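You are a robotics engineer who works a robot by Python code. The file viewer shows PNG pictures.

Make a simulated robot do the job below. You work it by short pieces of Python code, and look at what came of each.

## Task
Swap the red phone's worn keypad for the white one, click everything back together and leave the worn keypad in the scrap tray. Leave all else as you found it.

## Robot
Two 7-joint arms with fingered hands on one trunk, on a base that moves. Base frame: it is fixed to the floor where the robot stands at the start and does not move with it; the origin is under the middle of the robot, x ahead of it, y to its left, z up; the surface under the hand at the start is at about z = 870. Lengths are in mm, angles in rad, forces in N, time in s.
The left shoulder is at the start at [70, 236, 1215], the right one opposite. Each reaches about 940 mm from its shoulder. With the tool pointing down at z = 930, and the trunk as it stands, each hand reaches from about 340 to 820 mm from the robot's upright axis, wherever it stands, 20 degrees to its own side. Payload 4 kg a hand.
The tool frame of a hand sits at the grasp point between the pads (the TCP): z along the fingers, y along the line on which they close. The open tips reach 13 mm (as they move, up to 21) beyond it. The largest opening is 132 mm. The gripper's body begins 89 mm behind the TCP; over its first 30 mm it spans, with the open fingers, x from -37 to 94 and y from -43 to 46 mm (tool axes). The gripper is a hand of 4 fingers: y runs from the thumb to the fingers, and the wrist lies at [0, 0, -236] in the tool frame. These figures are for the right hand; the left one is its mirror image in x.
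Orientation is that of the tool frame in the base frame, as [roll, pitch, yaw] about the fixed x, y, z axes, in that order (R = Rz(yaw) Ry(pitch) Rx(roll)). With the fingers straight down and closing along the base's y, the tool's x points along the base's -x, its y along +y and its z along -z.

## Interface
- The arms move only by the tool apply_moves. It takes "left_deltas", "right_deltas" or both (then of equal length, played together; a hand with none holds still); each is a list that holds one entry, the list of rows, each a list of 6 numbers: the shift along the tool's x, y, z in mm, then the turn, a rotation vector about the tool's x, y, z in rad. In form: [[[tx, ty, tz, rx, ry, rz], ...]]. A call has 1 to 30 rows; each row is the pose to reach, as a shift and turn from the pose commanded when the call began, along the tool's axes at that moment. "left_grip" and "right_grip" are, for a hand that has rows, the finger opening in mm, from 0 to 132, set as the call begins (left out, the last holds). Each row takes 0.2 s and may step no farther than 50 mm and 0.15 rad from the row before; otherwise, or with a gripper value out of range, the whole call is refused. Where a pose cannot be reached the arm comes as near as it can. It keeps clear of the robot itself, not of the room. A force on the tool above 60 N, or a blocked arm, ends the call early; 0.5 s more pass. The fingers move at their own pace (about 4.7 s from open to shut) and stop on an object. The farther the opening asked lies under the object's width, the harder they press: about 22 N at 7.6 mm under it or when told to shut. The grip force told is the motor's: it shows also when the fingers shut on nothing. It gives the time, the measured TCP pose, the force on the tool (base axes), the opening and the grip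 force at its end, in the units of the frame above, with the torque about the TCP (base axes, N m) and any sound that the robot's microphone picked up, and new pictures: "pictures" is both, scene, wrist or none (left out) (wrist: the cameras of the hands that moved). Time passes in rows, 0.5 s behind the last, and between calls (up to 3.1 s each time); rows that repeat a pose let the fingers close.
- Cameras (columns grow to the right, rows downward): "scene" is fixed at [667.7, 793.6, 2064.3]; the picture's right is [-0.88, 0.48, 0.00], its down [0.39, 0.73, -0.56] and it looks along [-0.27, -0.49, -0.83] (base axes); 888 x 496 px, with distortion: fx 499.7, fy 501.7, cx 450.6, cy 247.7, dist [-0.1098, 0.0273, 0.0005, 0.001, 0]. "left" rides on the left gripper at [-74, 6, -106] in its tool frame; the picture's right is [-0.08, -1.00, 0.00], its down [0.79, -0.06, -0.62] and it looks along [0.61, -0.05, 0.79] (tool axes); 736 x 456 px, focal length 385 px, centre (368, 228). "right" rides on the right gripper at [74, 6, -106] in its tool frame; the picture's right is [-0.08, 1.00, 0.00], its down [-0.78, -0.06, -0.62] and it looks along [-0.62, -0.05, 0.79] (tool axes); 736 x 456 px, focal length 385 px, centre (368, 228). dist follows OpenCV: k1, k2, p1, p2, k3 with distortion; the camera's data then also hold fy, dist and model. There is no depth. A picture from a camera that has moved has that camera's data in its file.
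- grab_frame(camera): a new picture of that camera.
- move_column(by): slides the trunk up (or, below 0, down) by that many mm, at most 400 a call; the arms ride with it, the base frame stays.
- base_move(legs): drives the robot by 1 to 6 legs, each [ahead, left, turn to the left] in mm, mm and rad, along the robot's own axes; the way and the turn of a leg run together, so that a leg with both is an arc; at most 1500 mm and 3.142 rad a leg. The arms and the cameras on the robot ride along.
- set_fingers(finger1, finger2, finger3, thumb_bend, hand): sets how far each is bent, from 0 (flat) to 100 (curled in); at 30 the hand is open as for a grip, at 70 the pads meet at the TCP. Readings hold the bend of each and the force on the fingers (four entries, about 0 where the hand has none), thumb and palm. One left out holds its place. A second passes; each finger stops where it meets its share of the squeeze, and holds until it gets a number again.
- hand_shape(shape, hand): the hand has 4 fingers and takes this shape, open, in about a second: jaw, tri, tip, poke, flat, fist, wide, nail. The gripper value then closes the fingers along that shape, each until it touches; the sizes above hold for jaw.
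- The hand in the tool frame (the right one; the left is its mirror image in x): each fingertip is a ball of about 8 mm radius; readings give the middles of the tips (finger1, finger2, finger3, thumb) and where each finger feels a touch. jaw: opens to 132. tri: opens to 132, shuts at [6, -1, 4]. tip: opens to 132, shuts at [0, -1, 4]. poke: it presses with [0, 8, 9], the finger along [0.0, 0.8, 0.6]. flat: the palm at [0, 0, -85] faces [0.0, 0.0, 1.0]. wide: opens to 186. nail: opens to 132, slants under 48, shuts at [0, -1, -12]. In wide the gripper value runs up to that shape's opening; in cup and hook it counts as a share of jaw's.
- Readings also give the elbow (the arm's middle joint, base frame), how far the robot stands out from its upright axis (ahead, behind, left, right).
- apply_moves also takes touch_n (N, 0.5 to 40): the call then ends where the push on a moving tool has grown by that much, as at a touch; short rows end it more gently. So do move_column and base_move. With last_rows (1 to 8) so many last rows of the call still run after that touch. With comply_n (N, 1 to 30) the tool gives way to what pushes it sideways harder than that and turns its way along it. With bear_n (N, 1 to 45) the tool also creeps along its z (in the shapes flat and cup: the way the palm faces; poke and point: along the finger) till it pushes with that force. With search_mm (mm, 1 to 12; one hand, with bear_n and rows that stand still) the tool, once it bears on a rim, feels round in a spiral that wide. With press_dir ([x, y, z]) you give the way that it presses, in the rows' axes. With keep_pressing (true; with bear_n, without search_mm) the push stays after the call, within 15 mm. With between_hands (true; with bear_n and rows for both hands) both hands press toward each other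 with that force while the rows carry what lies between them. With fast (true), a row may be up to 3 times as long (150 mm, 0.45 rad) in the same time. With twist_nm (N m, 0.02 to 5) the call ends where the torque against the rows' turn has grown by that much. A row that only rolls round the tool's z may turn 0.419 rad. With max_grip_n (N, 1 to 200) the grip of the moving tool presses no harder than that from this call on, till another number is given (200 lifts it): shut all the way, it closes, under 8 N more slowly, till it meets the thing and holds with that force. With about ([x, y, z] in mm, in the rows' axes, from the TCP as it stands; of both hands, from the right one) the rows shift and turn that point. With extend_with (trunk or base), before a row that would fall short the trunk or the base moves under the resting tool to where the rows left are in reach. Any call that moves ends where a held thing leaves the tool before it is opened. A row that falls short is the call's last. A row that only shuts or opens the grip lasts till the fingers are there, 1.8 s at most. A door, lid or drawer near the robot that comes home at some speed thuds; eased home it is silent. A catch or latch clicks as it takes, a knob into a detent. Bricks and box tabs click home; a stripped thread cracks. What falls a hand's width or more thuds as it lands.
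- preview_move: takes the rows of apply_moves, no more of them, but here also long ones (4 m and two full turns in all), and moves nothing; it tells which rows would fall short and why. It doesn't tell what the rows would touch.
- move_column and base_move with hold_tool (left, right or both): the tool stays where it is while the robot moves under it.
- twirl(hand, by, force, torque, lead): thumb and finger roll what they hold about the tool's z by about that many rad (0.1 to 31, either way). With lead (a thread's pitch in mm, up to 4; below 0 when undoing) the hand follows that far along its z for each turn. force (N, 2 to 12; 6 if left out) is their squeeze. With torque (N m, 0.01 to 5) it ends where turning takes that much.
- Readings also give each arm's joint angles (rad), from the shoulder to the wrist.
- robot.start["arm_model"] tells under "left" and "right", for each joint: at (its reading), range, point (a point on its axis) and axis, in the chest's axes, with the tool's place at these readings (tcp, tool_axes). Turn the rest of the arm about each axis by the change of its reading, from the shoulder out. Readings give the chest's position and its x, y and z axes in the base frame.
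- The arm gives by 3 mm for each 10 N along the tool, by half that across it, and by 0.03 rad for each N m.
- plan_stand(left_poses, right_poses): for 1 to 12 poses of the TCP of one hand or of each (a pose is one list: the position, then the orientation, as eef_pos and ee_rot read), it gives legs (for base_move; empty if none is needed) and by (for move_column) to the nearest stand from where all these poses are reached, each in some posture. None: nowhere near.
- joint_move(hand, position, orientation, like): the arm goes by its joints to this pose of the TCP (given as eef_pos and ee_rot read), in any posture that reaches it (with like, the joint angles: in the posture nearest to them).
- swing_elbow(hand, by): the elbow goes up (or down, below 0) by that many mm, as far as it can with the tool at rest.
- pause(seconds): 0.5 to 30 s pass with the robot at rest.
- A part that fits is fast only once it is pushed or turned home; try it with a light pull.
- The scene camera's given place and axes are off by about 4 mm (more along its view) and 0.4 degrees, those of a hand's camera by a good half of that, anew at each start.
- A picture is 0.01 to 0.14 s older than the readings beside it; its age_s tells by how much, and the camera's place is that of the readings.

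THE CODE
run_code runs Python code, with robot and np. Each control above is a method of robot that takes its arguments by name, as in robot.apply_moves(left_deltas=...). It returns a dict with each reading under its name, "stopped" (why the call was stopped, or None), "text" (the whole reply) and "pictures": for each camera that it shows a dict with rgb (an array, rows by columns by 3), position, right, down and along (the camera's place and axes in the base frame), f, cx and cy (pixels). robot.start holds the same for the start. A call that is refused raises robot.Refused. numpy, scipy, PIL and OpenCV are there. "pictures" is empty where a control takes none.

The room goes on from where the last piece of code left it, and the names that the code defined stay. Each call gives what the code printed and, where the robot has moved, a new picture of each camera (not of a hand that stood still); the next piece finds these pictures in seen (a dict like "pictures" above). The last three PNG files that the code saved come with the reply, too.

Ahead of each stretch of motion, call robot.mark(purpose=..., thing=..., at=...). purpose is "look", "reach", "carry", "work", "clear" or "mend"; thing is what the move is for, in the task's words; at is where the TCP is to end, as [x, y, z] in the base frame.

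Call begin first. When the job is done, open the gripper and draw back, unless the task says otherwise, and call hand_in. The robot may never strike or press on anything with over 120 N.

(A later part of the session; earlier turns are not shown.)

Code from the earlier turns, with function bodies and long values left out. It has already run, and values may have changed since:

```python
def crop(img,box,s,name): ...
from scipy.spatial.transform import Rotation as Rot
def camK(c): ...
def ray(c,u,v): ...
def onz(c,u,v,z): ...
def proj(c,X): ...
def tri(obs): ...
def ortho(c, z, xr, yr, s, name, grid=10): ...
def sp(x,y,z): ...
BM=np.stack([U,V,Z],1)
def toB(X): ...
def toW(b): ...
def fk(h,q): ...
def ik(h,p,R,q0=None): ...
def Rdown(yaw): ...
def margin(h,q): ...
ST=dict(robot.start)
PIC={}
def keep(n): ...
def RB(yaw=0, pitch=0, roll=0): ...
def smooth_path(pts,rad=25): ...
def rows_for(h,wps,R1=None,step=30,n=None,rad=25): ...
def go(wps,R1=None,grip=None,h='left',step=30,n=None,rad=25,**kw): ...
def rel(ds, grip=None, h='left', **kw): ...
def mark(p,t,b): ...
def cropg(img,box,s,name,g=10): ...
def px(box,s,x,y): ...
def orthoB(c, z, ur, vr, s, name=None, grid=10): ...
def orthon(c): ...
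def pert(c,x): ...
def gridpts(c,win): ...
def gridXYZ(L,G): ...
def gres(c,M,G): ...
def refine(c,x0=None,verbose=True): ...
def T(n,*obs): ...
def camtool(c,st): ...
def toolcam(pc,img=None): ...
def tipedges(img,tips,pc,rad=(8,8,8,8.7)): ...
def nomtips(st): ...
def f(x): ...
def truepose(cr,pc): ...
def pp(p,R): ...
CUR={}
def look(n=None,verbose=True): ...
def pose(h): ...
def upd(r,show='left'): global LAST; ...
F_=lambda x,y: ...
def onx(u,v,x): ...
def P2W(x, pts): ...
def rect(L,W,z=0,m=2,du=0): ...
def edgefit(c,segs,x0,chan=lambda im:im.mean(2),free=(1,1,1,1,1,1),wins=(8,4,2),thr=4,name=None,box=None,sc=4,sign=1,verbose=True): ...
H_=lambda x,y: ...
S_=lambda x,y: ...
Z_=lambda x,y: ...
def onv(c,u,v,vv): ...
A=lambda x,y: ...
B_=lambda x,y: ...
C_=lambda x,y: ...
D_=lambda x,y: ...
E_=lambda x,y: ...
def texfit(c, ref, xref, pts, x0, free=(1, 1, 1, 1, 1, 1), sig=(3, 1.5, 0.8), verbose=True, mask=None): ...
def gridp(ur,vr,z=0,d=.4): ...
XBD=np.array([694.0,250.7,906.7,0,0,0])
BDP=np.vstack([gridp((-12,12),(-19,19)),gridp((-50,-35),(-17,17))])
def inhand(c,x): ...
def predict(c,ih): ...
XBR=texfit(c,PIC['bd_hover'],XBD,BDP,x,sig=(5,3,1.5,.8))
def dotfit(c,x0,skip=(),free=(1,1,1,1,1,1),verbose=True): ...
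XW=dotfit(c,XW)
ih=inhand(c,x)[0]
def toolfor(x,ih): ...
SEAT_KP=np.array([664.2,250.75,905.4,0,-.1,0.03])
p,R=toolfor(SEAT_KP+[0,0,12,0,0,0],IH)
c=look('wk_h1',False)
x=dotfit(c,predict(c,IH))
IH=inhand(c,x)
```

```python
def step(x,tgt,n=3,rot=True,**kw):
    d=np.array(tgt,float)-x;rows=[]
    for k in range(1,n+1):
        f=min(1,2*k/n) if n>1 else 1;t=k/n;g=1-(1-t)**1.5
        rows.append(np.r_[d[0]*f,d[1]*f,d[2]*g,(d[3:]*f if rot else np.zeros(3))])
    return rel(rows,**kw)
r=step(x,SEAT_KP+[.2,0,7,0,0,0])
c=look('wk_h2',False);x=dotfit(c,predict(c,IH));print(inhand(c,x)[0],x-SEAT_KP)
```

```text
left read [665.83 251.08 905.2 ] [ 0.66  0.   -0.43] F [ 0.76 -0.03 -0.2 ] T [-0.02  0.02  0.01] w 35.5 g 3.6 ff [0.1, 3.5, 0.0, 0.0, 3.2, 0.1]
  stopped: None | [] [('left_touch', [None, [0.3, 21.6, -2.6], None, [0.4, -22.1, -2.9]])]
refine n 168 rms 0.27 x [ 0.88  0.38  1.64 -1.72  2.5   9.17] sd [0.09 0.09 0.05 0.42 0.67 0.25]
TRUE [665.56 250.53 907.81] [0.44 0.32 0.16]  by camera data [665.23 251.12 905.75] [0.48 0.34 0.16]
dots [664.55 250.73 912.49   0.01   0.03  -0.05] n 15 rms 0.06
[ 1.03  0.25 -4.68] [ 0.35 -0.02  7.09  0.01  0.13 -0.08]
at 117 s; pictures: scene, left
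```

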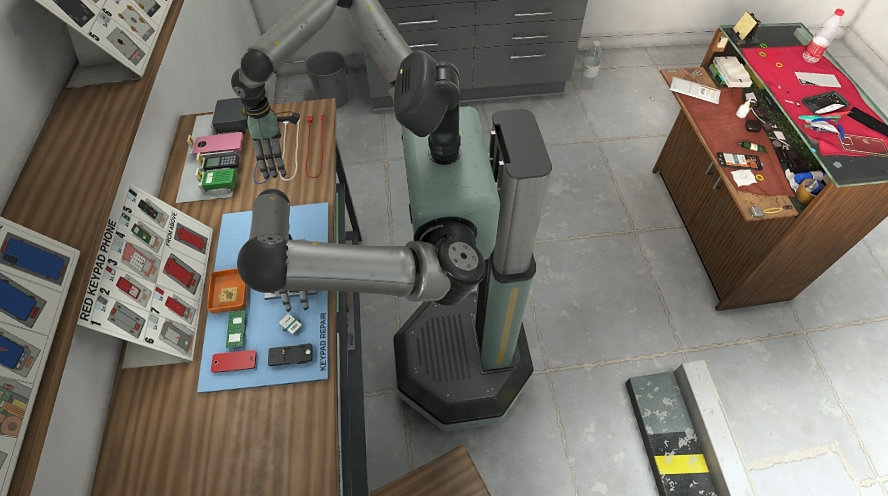

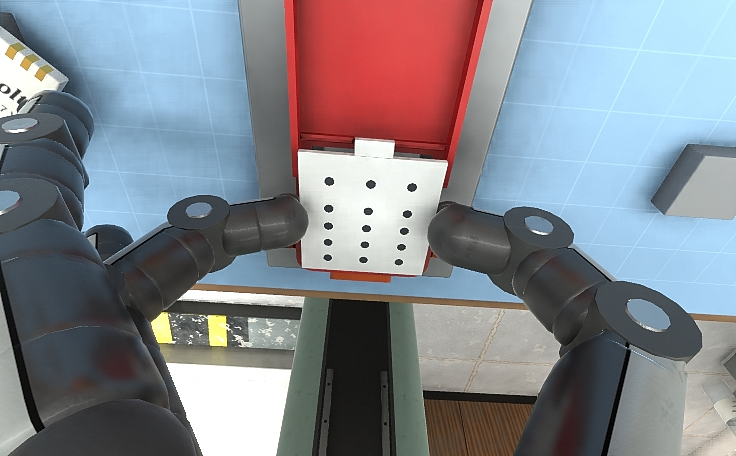

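```python
r=rel([[0,0,-1.5],[-.1,0,-3],[-.2,0,-4.3],[-.3,0,-5.4],[-.3,0,-6.3],[-.3,0,-7.0]],touch_n=1.2)
c=look('wk_in',False);x=dotfit(c,predict(c,IH));print(inhand(c,x)[0],x-SEAT_KP)
cropg(c['rgb'],(250,110,490,300),6,'b.png');
```

```text
left read [665.68 250.92 900.2 ] [ 0.55  0.   -0.43] F [ 0.67 -0.92 -0.2 ] T [ 0.01 -0.01 -0.03] w 35.6 g 3.6 ff [0.0, 3.4, 0.0, 0.0, 3.2, 0.0]
  stopped: stopped in row 6 (left hand): the force on the tool changed by as much as was asked; the commanded pose now lies on the row's line, as far along as the tool got | ["stopped in row 6 (left hand): the force on the tool changed by as much as was asked; the commanded pose now lies on the row's line, as far along as the tool got"] [('left_touch', [None, [-0.2, 22.1, -3.3], None, [-0.1, -21.7, -3.0]])]
refine n 157 rms 0.29 x [ 0.78 -0.38  0.29 -2.67  3.32  7.78] sd [0.1  0.1  0.05 0.5  0.79 0.29]
TRUE [665.31 250.17 902.13] [0.41 0.29 0.16]  by camera data [665.19 251.52 901.35] [0.5  0.27 0.24]
dots [664.24 250.55 906.66  -0.36   0.27  -0.05] n 15 rms 0.06
[ 1.11  0.45 -4.5 ] [ 0.04 -0.2   1.26 -0.36  0.37 -0.08]
at 119 s; pictures: scene, left, b.png
```

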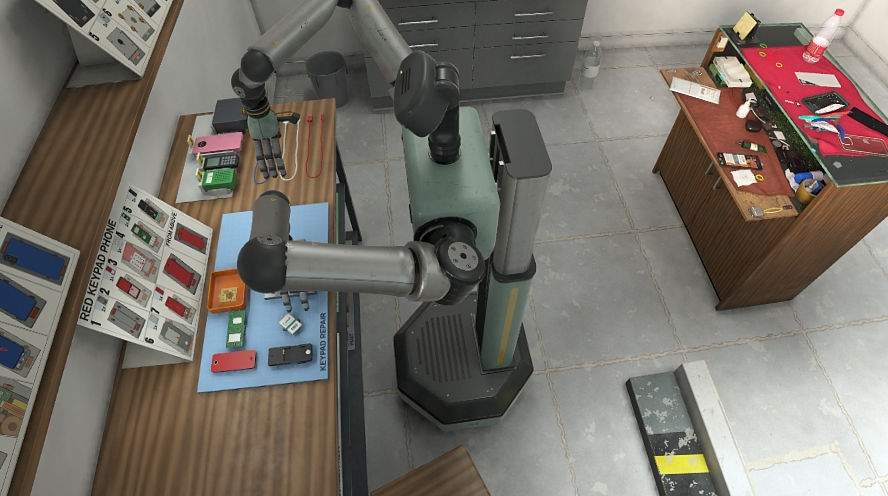

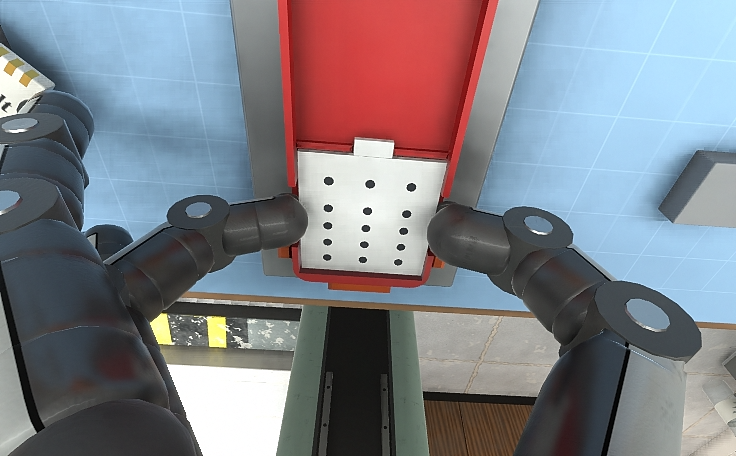

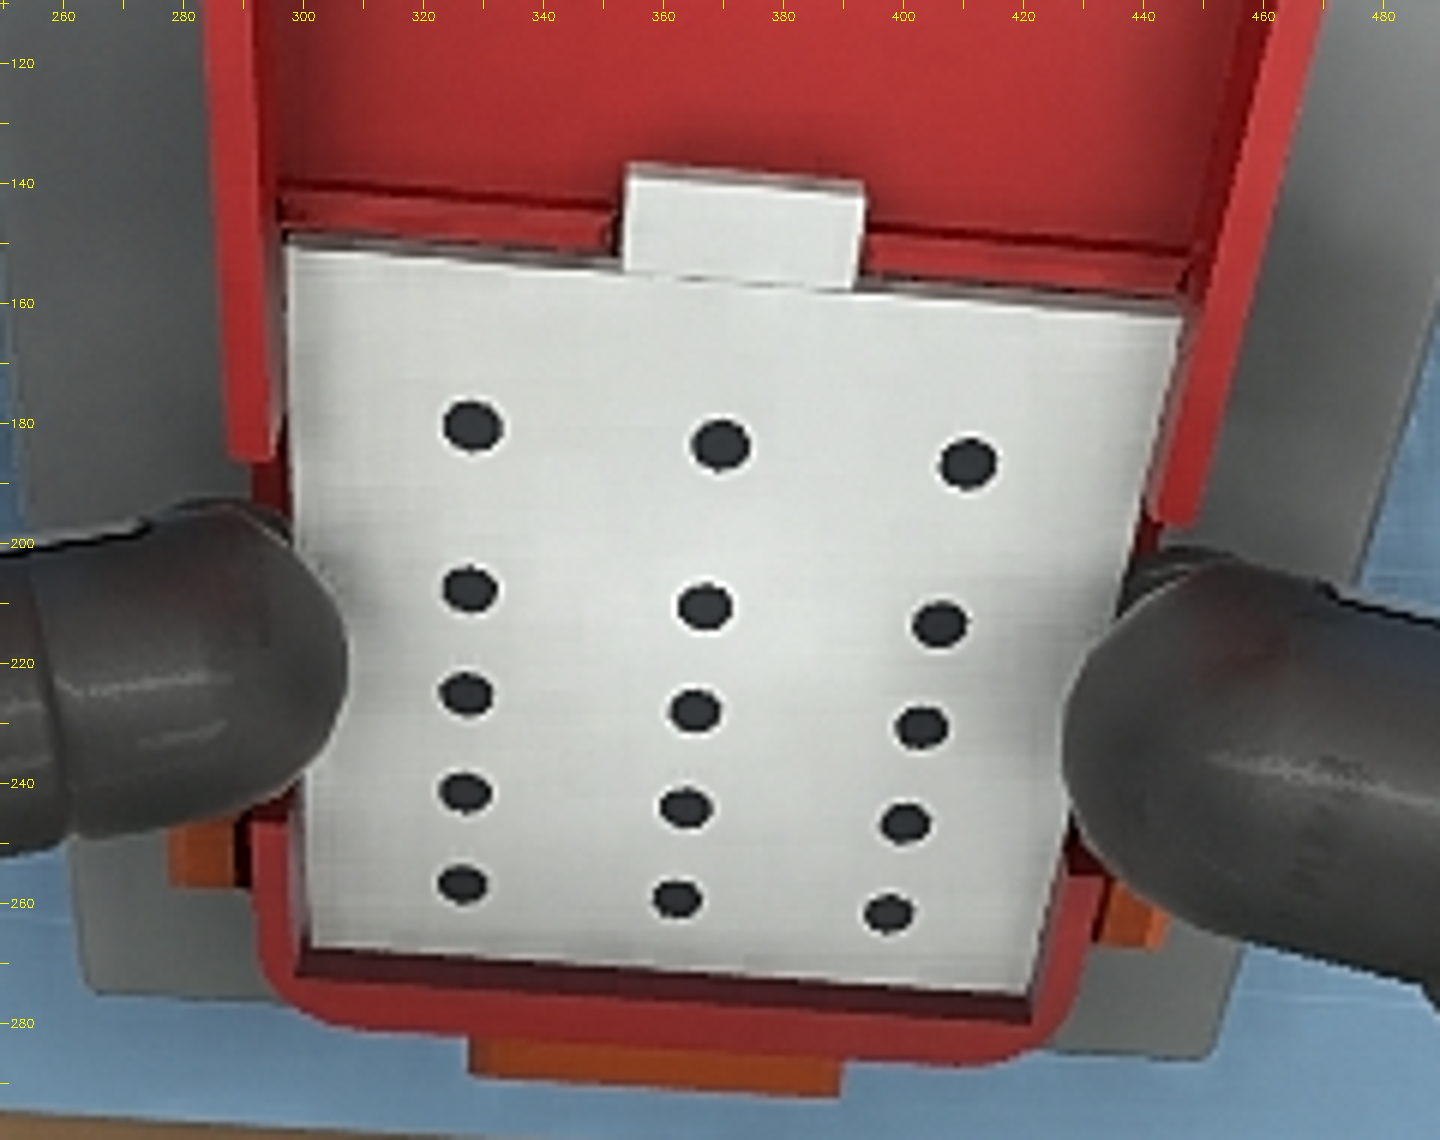

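```python
r=rel([[0,.1,-.7],[0,.15,-1.2]])
c=look('wk_in',False);x=dotfit(c,predict(c,IH));print(x-SEAT_KP)
if x[2]-SEAT_KP[2]<.7:
    mark('clear',"white keypad",toB(CUR['p']))
    r=rel([[0,0,0]]*2,grip=44)
    c=look('wk_rel',False);x=dotfit(c,SEAT_KP);print(x-SEAT_KP)
cropg(c['rgb'],(250,110,490,300),6,'b.png');
```

```text
left read [664.67 250.75 899.5 ] [ 0.55 -0.11 -0.43] F [1.58 0.06 1.2 ] T [-0.    0.01 -0.02] w 35.7 g 4.0 ff [0.0, 4.0, 0.0, 0.0, 4.0, 0.0]
  stopped: None | [] [('left_touch', [None, [0.2, 21.9, -3.5], None, [0.3, -22.4, -2.9]])]
refine n 156 rms 0.3 x [1.62 0.29 0.59 0.02 5.46 6.45] sd [0.11 0.11 0.06 0.5  0.81 0.29]
TRUE [665.57 250.46 901.43] [0.43 0.3  0.16]  by camera data [664.83 250.76 900.21] [0.38 0.15 0.32]
dots [664.48 250.88 905.95  -0.35   0.24  -0.05] n 15 rms 0.05
[ 0.28  0.13  0.55 -0.35  0.34 -0.08]
left read [664.19 250.89 899.2 ] [ 0.55  0.   -0.43] F [-0.39  0.17 -0.3 ] T [-0.   -0.02 -0.02] w 42.4 g 0.0 ff [0.0, 0.0, 0.0, 0.1, 0.1, 0.1]
  stopped: None | [] []
refine n 161 rms 0.29 x [ 0.98  0.71  0.3  -0.83  3.74  6.82] sd [0.1  0.09 0.05 0.43 0.74 0.26]
TRUE [664.65 250.85 900.7 ] [0.39 0.26 0.18]  by camera data [664.37 250.85 899.89] [0.38 0.21 0.32]
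dots [664.03 251.08 905.58  -0.02  -0.12  -0.  ] n 15 rms 0.07
[-0.17  0.33  0.18 -0.02 -0.02 -0.03]
at 121 s; pictures: scene, left, b.png
```

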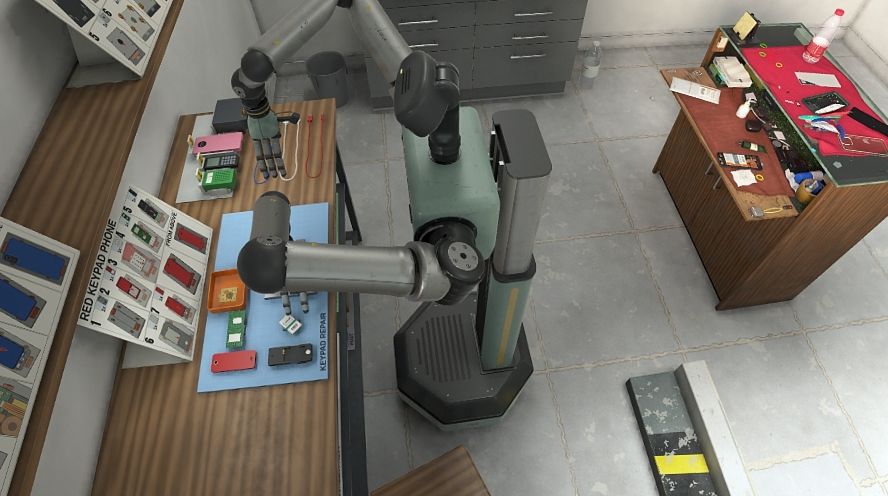

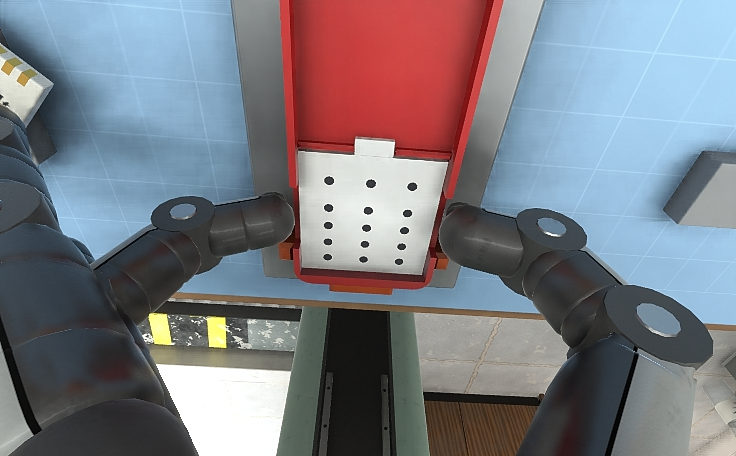

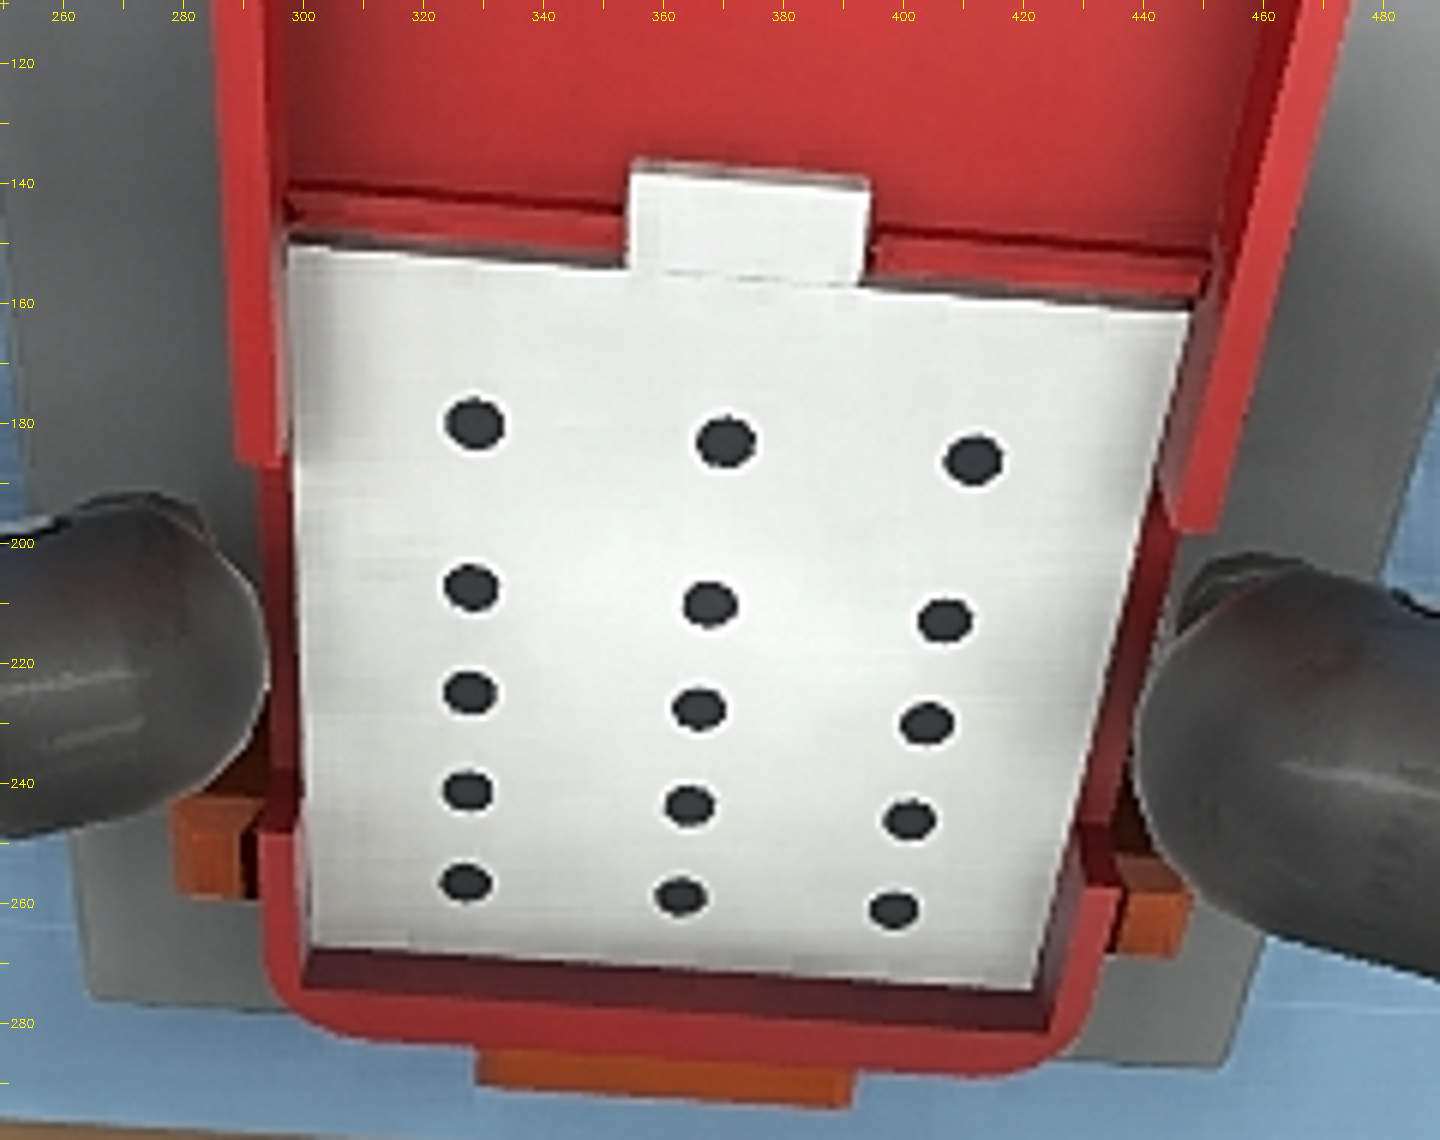

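```python
mark('reach',"red phone's circuit board",[833.9,346,889.1])
r=go([[664.7,250.9,934],[833.9,346,932],[833.9,346,899]],RB(90.5,0,.3),step=30,n=18,rad=22)
c=look('b2_hover',False);x=texfit(c,PIC['bd_hover'],XBD,BDP,XBR);print(inhand(c,x)[0])
if np.abs(x-XBR).max()<1:
    r=go([[833.8,346,889.0]],RB(90.5,0,.3),n=4)
    c=look('b2_pre',False);x=texfit(c,PIC['bd_hover'],XBD,BDP,XBR);print(inhand(c,x)[0])
print(ST['left_fingertips'])
```

```text
left read [836.35 344.35 897.8 ] [ 0.21 -0.11 89.6 ] F [ 0.36  0.46 -0.5 ] T [ 0.03 -0.02 -0.01] w 42.4 g 0.1 ff [0.2, 0.1, 0.0, 0.0, 0.1, 0.0]
  stopped: None | [] []
refine n 269 rms 0.28 x [ 0.26 -0.27  0.36 -1.78 -1.11  9.55] sd [0.09 0.03 0.05 0.24 0.57 0.18]
TRUE [837.16 343.52 899.91] [-0.01 -0.04 90.2 ]  by camera data [837.05 344.77 899.02] [ 0.22 -0.09 90.18]
tex [833.72 373.4  893.21  -0.03   0.04  90.47] corr 0.949
[-29.89   3.33   6.71]
left read [831.8  347.33 886.  ] [ 0.32 -0.23 90.11] F [-0.5  -0.08 -0.2 ] T [0.01 0.01 0.02] w 42.4 g 0.0 ff [0.0, 0.0, 0.0, 0.1, 0.1, 0.1]
  stopped: None | [] []
refine n 214 rms 0.33 x [ 0.61  0.18  1.17 -0.15 -2.73  8.03] sd [0.11 0.04 0.05 0.28 0.71 0.26]
TRUE [834.18 346.43 889.  ] [-0.02 -0.06 90.62]  by camera data [833.67 347.06 887.4 ] [ 0.3  -0.01 90.69]
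tex [833.65 373.39 893.25  -0.2    0.02  90.5 ] corr 0.943
[-26.96   0.23  -4.23]
[[-23.7, 102.3, -11.4], [1.1, 30.3, -11.1], [23.2, 102.2, -12.3], [-0.2, -32.1, -12.5]]
at 127 s; pictures: scene, left
```

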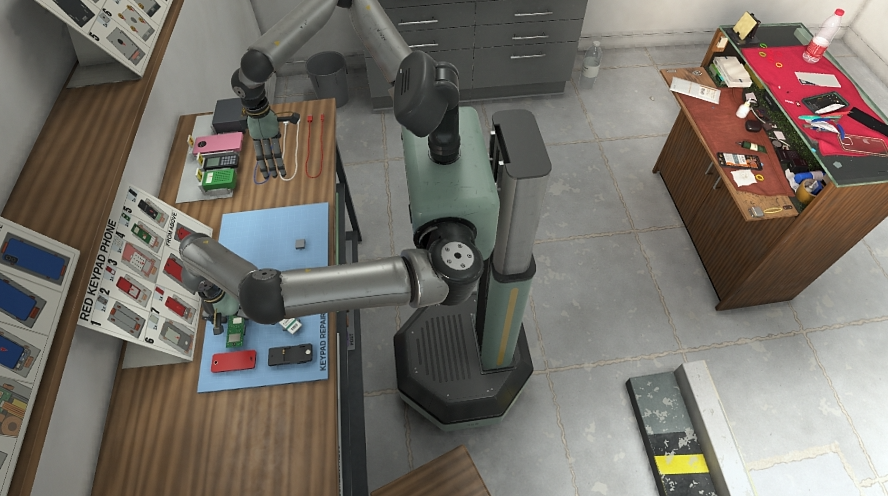

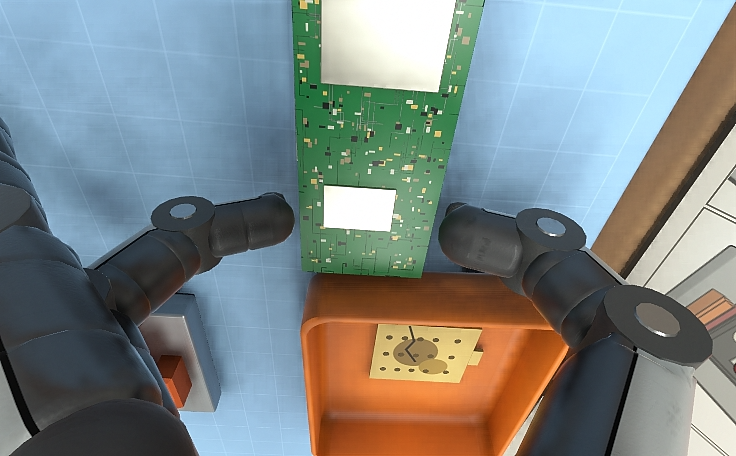

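```python
r=rel([[0,0,0]]*4,grip=25,max_grip_n=6)
c=look('b2_grip',False);x=texfit(c,PIC['bd_hover'],XBD,BDP,x);IH=inhand(c,x);print(IH[0],ST['left_fingertips'])
if 33<ST['left_grip_width']<37.5 and ST['left_grasp_force']>4:
    mark('carry',"red phone's circuit board",[667,250.7,902.7])
    r=rel([[0,0,z] for z in (1.5,4,8)],max_grip_n=10)
    c=look('b2_up',False);x=texfit(c,PIC['bd_hover'],XBD,BDP,predict(c,IH));IH=inhand(c,x);print(IH[0])
```

```text
left read [831.8  347.33 886.4 ] [ 0.32 -0.23 90.11] F [ 0.46 -0.36  0.9 ] T [-0.02 -0.01  0.05] w 33.4 g 4.9 ff [0.0, 7.3, 0.0, 0.0, 6.9, 0.0]
  stopped: None | [] [('left_touch', [None, [1.5, 20.9, -4.6], None, [-0.4, -23.8, -4.4]])]
refine n 183 rms 0.28 x [ 0.26  0.79  0.6  -1.53 -3.75  7.92] sd [0.12 0.04 0.05 0.31 0.81 0.23]
TRUE [833.95 346.5  888.79] [-0.03 -0.09 90.61]  by camera data [833.68 346.67 887.66] [ 0.36 -0.13 90.69]
tex [834.4  373.37 893.23  -0.19  -0.33  90.04] corr 0.938
[-26.87  -0.75  -4.39] [[-22.6, 89.4, -2.4], [0.5, 24.1, -10.7], [23.1, 88.5, -1.0], [0.3, -27.3, -11.7]]
left read [832.57 347.83 896.  ] [ 0.26 -0.23 90.11] F [ 0.22 -0.02 -0.5 ] T [-0.02  0.02 -0.02] w 32.9 g 4.9 ff [0.0, 7.3, 0.0, 0.1, 7.5, 0.0]
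  stopped: None | [] [('left_touch', [None, [-2.4, 20.7, -2.7], None, [0.1, -23.0, -4.3]])]
refine n 224 rms 0.28 x [ 1.08  0.19  0.31 -2.02 -3.97  9.7 ] sd [0.11 0.04 0.05 0.26 0.71 0.21]
TRUE [834.08 346.3  896.72] [-0.06  0.   90.63]  by camera data [832.85 347.11 895.84] [ 0.34 -0.06 90.6 ]
tex [834.44 373.17 900.81  -0.42  -0.01  90.03] corr 0.937
[-26.86  -0.66  -4.09]
at 130 s; pictures: scene, left
```

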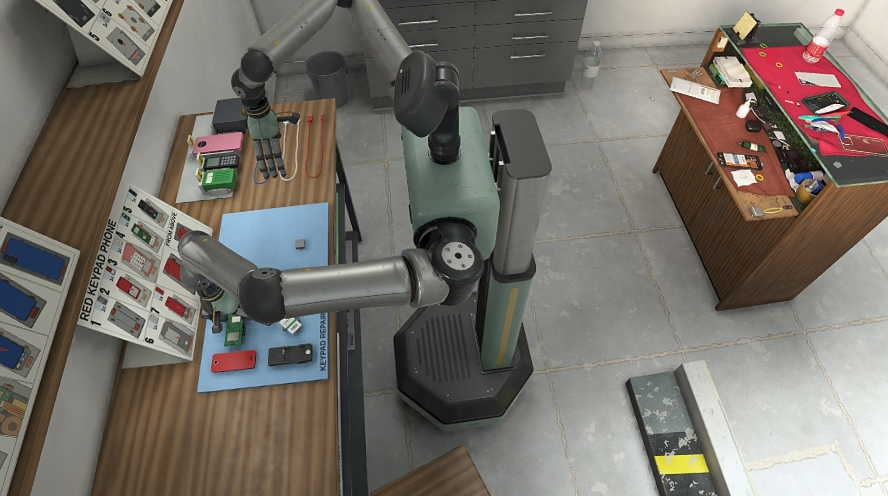

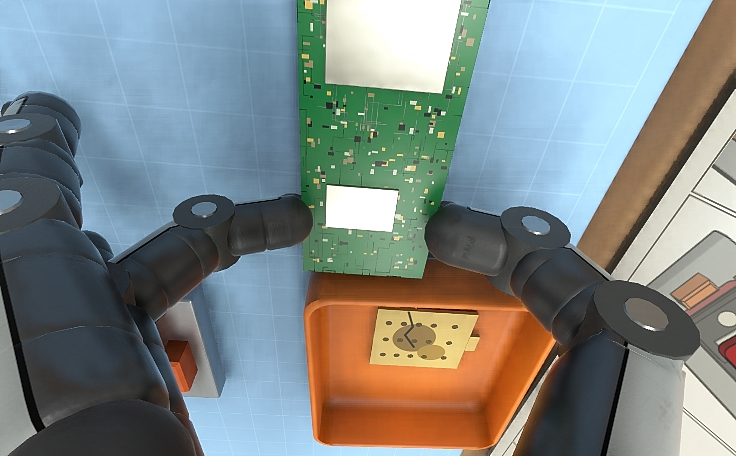

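```python
SEAT_BD=np.array([694.03,250.73,906.7,0,0,0])
p,R=toolfor(SEAT_BD+[0,0,14,0,0,0],IH)
r=go([[834.1,346.5,936],[p[0],p[1],936],p],R,step=28,n=20,rad=20)
c=look('b2_h1',False);x=texfit(c,PIC['bd_hover'],XBD,BDP,predict(c,IH),sig=(5,3,1.5,.8));IH=inhand(c,x);print(IH[0],x-SEAT_BD)
```

```text
left read [666.22 254.01 916.6 ] [0.38 0.57 0.2 ] F [ 0.96 -0.28  0.  ] T [-0.01  0.01  0.01] w 32.4 g 4.9 ff [0.1, 9.1, 0.0, 0.1, 9.2, 0.0]
  stopped: None | [] [('left_touch', [None, [1.4, 21.2, -2.9], None, [-1.2, -22.2, -4.0]])]
refine n 198 rms 0.24 x [-1.1   0.42  0.88 -1.9   3.69  8.71] sd [0.09 0.08 0.05 0.34 0.6  0.2 ]
TRUE [665.03 252.44 918.28] [0.22 0.79 0.78]  by camera data [666.82 252.98 916.89] [0.27 0.74 0.81]
tex [692.04 252.34 921.93  -0.72   0.68   0.11] corr 0.97
[-26.95  -0.46  -4.01] [-1.99  1.61 15.23 -0.72  0.68  0.11]
at 134 s; pictures: scene, left
```

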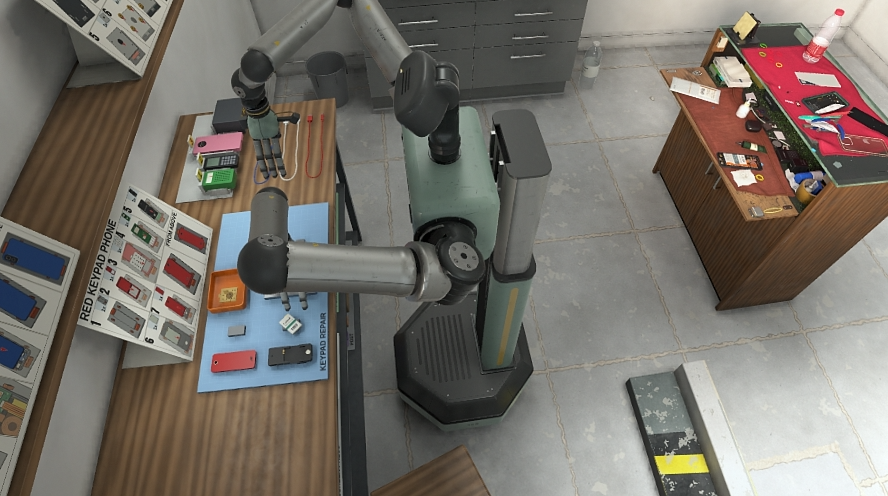

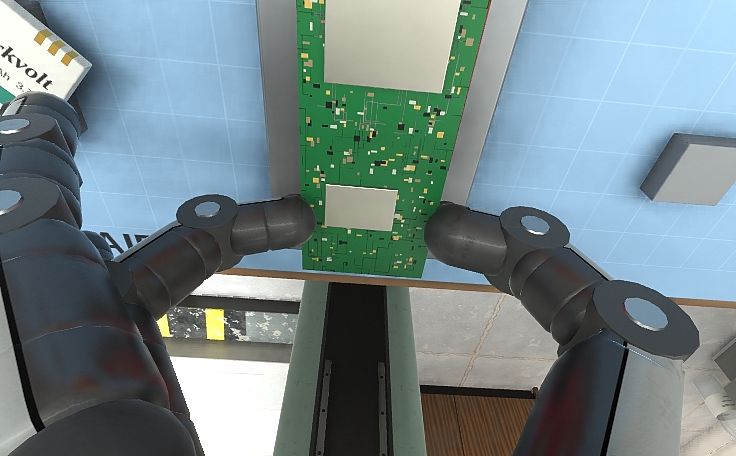

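```python
def step(c,x,tgt,n=3,keeprot=(0,0,0),**kw):
    tgt=np.array(tgt,float)
    for i in range(3):
        if keeprot[i]: tgt[3+i]=x[3+i]
    p1,R1=toolfor(tgt,inhand(c,x));p0,R0_=c['tp'];d=p1-toB(p0)
    rv=np.degrees(toB(Rot.from_matrix(R1@R0_.T).as_rotvec()));rows=[]
    for k in range(1,n+1):
        f=min(1,2*k/n);g=1-(1-k/n)**1.5
        rows.append(np.r_[d[0]*f,d[1]*f,d[2]*g,rv*f])
    return rel(rows,**kw)
def bd(n):
    global c,x,IH
    c=look(n,False);x=texfit(c,PIC['bd_hover'],XBD,BDP,predict(c,IH),sig=(5,3,1.5,.8));IH=inhand(c,x);print(IH[0],'ERR',x-SEAT_BD)
r=step(c,x,SEAT_BD+[0,0,6.5,0,0,0],n=4);bd('b2_h2')
```

```text
left read [666.39 253.01 908.1 ] [ 0.84 -0.11 -0.03] F [ 0.28  0.11 -0.4 ] T [0.02 0.02 0.01] w 32.4 g 5.2 ff [0.1, 9.9, 0.1, 0.0, 9.1, 0.0]
  stopped: None | [] [('left_touch', [None, [-2.1, 20.8, -3.5], None, [1.3, -22.7, -4.0]])]
refine n 174 rms 0.26 x [ 0.3   0.42 -0.92 -3.05  1.01  8.36] sd [0.09 0.09 0.05 0.4  0.65 0.24]
TRUE [665.81 251.39 909.31] [ 0.66 -0.01  0.47]  by camera data [665.92 252.03 909.91] [0.78 0.1  0.52]
tex [692.77 251.13 913.33  -0.27  -0.09  -0.19] corr 0.97
[-26.96  -0.45  -4.02] ERR [-1.26  0.4   6.63 -0.27 -0.09 -0.19]
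at 135 s; pictures: scene, left
```

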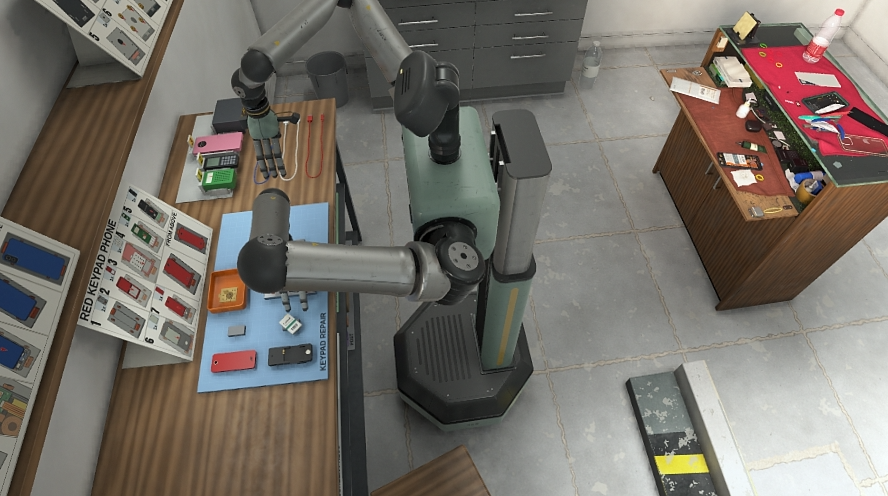

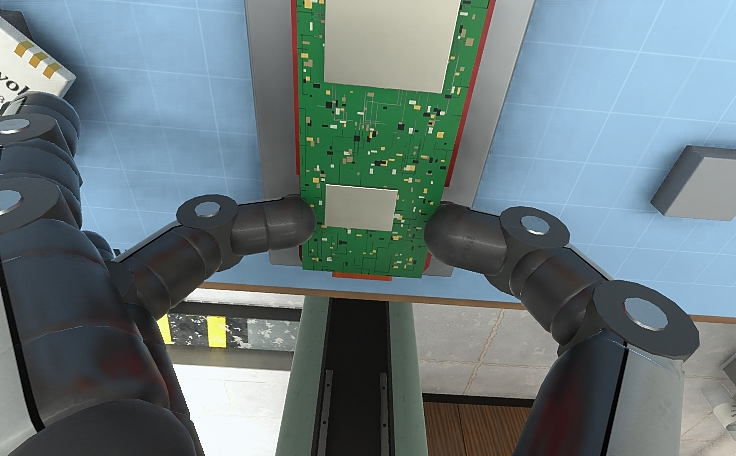

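```python
r=step(c,x,SEAT_BD+[0,0,4.8,0,0,0],n=2,keeprot=(1,1,0));bd('b2_h3')
```

```text
left read [666.93 252.14 905.9 ] [ 0.84 -0.11 -0.03] F [ 1.36 -0.77 -0.5 ] T [-0.02 -0.01  0.01] w 32.4 g 4.9 ff [0.0, 10.1, 0.0, 0.0, 9.1, 0.0]
  stopped: None | [] [('left_touch', [None, [2.1, 21.0, -2.8], None, [-0.8, -21.8, -4.4]])]
refine n 166 rms 0.28 x [ 0.7   0.63 -0.33 -1.32  3.29  7.46] sd [0.1  0.1  0.05 0.46 0.75 0.27]
TRUE [667.57 251.42 907.28] [ 0.66 -0.03  0.51]  by camera data [667.53 251.59 907.13] [ 0.68 -0.05  0.61]
tex [694.51 251.16 911.29  -0.28  -0.13  -0.16] corr 0.97
[-26.94  -0.45  -4.  ] ERR [ 0.48  0.43  4.59 -0.28 -0.13 -0.16]
at 136 s; pictures: scene
```

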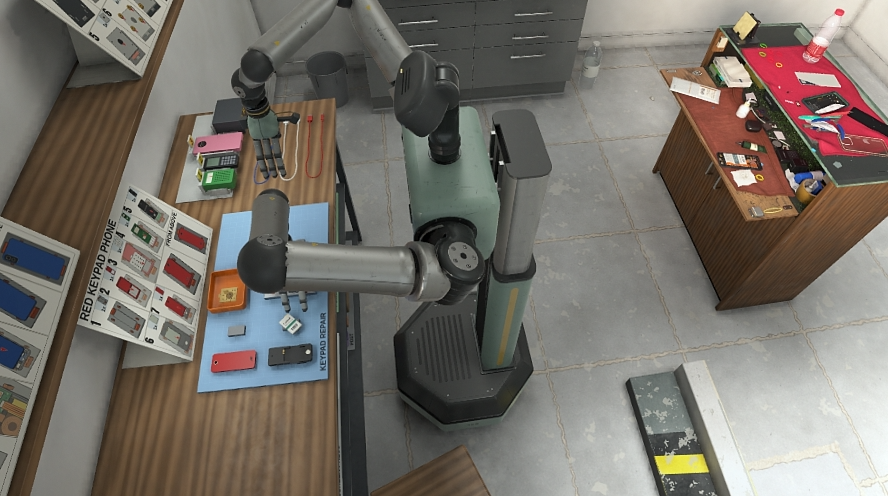

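```python
r=rel([[-.4,-.4,-.2],[-.4,-.4,-.8],[-.4,-.4,-1.6]]);bd('b2_h4')
```

```text
left read [667.27 249.28 902.5 ] [ 0.84 -0.11 -0.03] F [ 0.07 -3.29 -0.8 ] T [-0.02 -0.01  0.  ] w 26.4 g 0.0 ff [0.0, 0.0, 0.0, 0.0, 5.7, 0.0]
  stopped: stopped in row 3 (left hand): the held thing left the tool; the commanded pose is now the measured one | ['stopped in row 3 (left hand): the held thing left the tool; the commanded pose is now the measured one'] [('left_touch', [None, None, None, [-0.8, -19.8, -4.1]])]
refine n 168 rms 0.28 x [-0.64  0.78 -0.66 -1.27  2.76  7.63] sd [0.09 0.09 0.05 0.43 0.7  0.26]
TRUE [666.75 248.9  904.13] [ 0.64 -0.04  0.46]  by camera data [667.98 248.93 904.35] [ 0.66 -0.03  0.55]
tex [693.95 251.08 907.63  -2.62   0.1   -0.08] corr 0.959
[-27.23   2.    -3.45] ERR [-0.08  0.35  0.93 -2.62  0.1  -0.08]
at 137 s; pictures: scene, left
```

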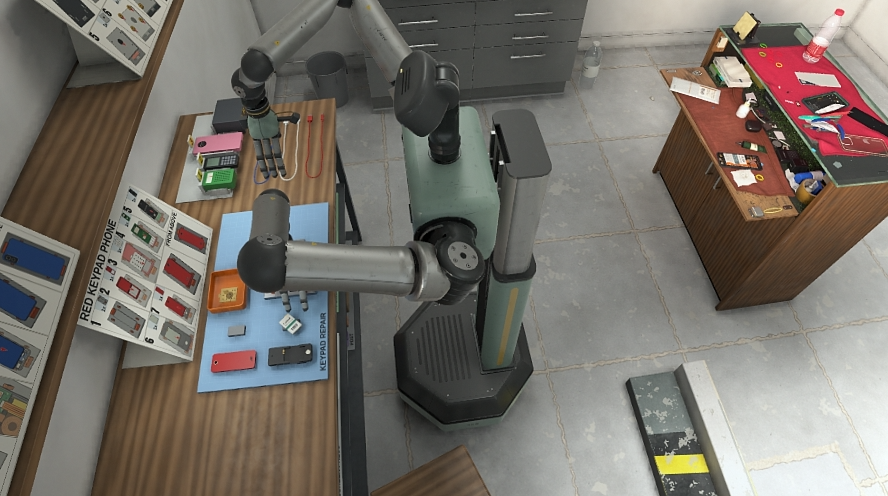

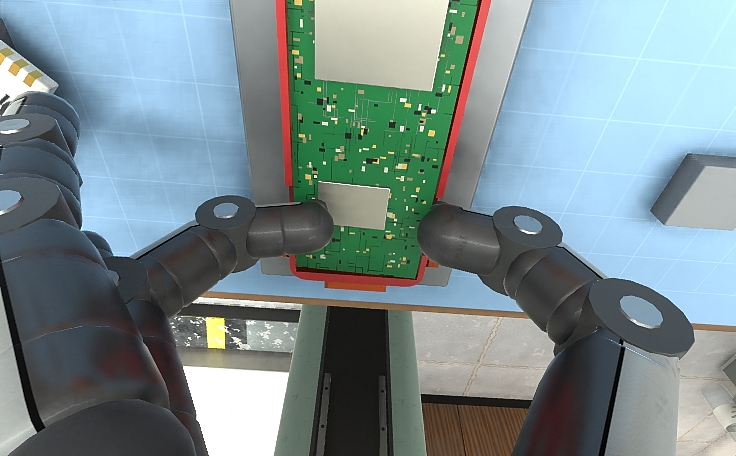

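```python
mark('clear',"red phone's circuit board",[667,249.5,904])
r=rel([[0,0,0]]*3,grip=45)
c=look('b2_rel',False);x=texfit(c,PIC['bd_hover'],XBD,BDP,SEAT_BD);print('ERR',x-SEAT_BD)
```

```text
left read [667.53 249.7  902.8 ] [ 0.84 -0.11 -0.03] F [ 0.37  1.   -0.2 ] T [ 0.03  0.   -0.01] w 46.7 g 0.1 ff [0.0, 0.0, 0.1, 0.0, 0.0, 0.0]
  stopped: None | [] []
refine n 163 rms 0.28 x [-0.5   0.57 -0.58 -0.97  3.33  7.19] sd [0.09 0.09 0.05 0.42 0.68 0.26]
TRUE [666.99 249.2  904.53] [ 0.69 -0.02  0.49]  by camera data [668.14 249.39 904.64] [ 0.69 -0.04  0.61]
tex [694.13 250.5  906.71   0.04   0.04   0.01] corr 0.973
ERR [ 0.1  -0.23  0.01  0.04  0.04  0.01]
at 138 s; pictures: scene, left
```

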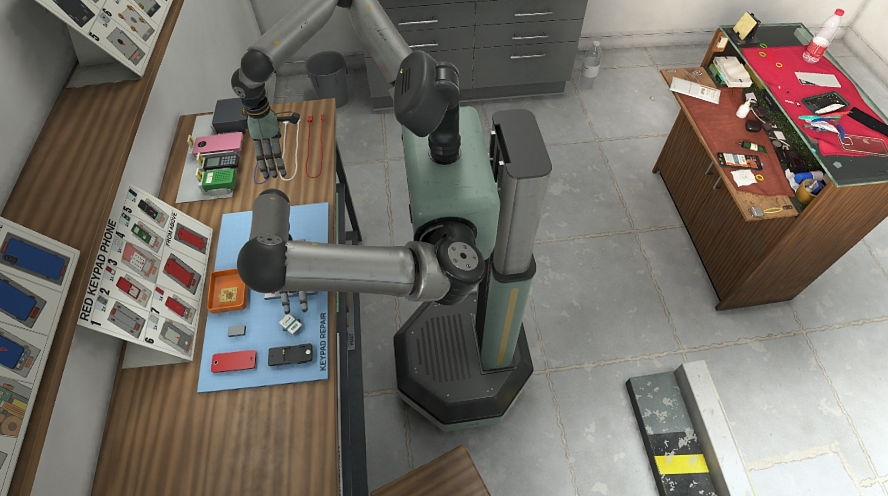

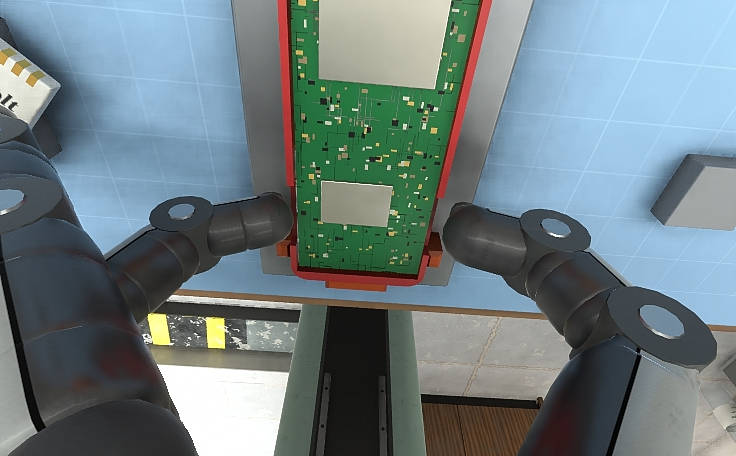

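```python
def circ(u,v,r,z=0,n=14): 
    a=np.linspace(0,-2*np.pi,n+1)+np.pi/2;p=[(u+r*np.cos(t),v+r*np.sin(t),z) for t in a];return list(zip(p[:-1],p[1:]))
def shift(s,d): return [(np.array(a)+d,np.array(b)+d) for a,b in s]
FR=circ(45.1,0,2.9)+circ(-47.2,0,5.65)+sum([shift(rect(2.8,2.4,m=.6),[15.8,v,0]) for v in (-4,-8,-12)],[])+[((-55.1,-16,0),(-55.1,16,0)),((-39.1,-16,0),(-39.1,16,0))]+[((a,s*24,-4.7),(b,s*24,-4.7)) for s in(-1,1) for a,b in ((20,42),(-26,-8))]
FRC=circ(45.1,0,2.9)+circ(-47.2,0,5.65)+FR[-4:]
lg=lambda im:np.log(im.mean(2)+20)*80
def frfit(c,x0,**k):
    x=edgefit(c,FRC,x0,chan=lg,sign=0,wins=(4,3),free=(1,1,0,0,0,1),verbose=False)
    return edgefit(c,FR,x,chan=lg,sign=0,wins=(2.5,1.5,1.5),**k)
X0=np.array([692.7,250.7,914.7,0,0,0])
xs=[frfit(PIC[k],X0) for k in ('fr_hover','fr_pre','fr_grip')]
SEAT_FR=np.mean(xs[1:],0)
XF=frfit(PIC['fr_rel'],predict(PIC['fr_rel'],inhand(PIC['fr_grip'],xs[2])),name='a.png')
mark('reach',"red phone's inner frame",[692.4,461.3,891.1])
r=go([[667,249.2,928],[692.4,461.3,926],[692.4,461.3,902]],RB(XF[5],0,.2),step=30,n=14,rad=20)
c=look('f2_hover',False);x=frfit(c,XF,name='b.png');print(inhand(c,x)[0],inhand(PIC['fr_pre'],xs[1])[0],inhand(PIC['fr_grip'],xs[2])[0])
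```

```text
fit [692.68 250.67 914.97   0.12  -0.02  -0.06] n 196 / 198 med 0.24
fit [692.77 250.64 915.21   0.03  -0.09  -0.08] n 197 / 198 med 0.25
fit [692.8  250.68 915.22  -0.04  -0.11  -0.08] n 197 / 198 med 0.25
fit [685.54 461.72 895.81  -0.18  -0.19   0.33] n 189 / 198 med 0.25
left read [693.31 462.22 899.5 ] [ 0.44 -0.17 -0.03] F [-0.68  0.38 -0.2 ] T [ 0.01 -0.03  0.03] w 46.7 g 0.1 ff [0.0, 0.1, 0.1, 0.0, 0.0, 0.0]
  stopped: None | [] []
refine n 141 rms 0.28 x [-0.82  1.6  -0.3  -2.54  1.49  6.88] sd [0.1  0.07 0.07 0.42 0.69 0.31]
TRUE [692.48 462.15 900.98] [ 0.04 -0.01  0.39]  by camera data [693.77 461.44 900.93] [0.13 0.07 0.53]
fit [685.5  461.69 895.59   0.01  -0.07   0.34] n 192 / 198 med 0.24
[ 6.99 -0.41  5.39] [ 6.72 -0.63 -6.  ] [ 6.69  0.01 -5.28]
at 142 s; pictures: scene, left, a.png, b.png
```

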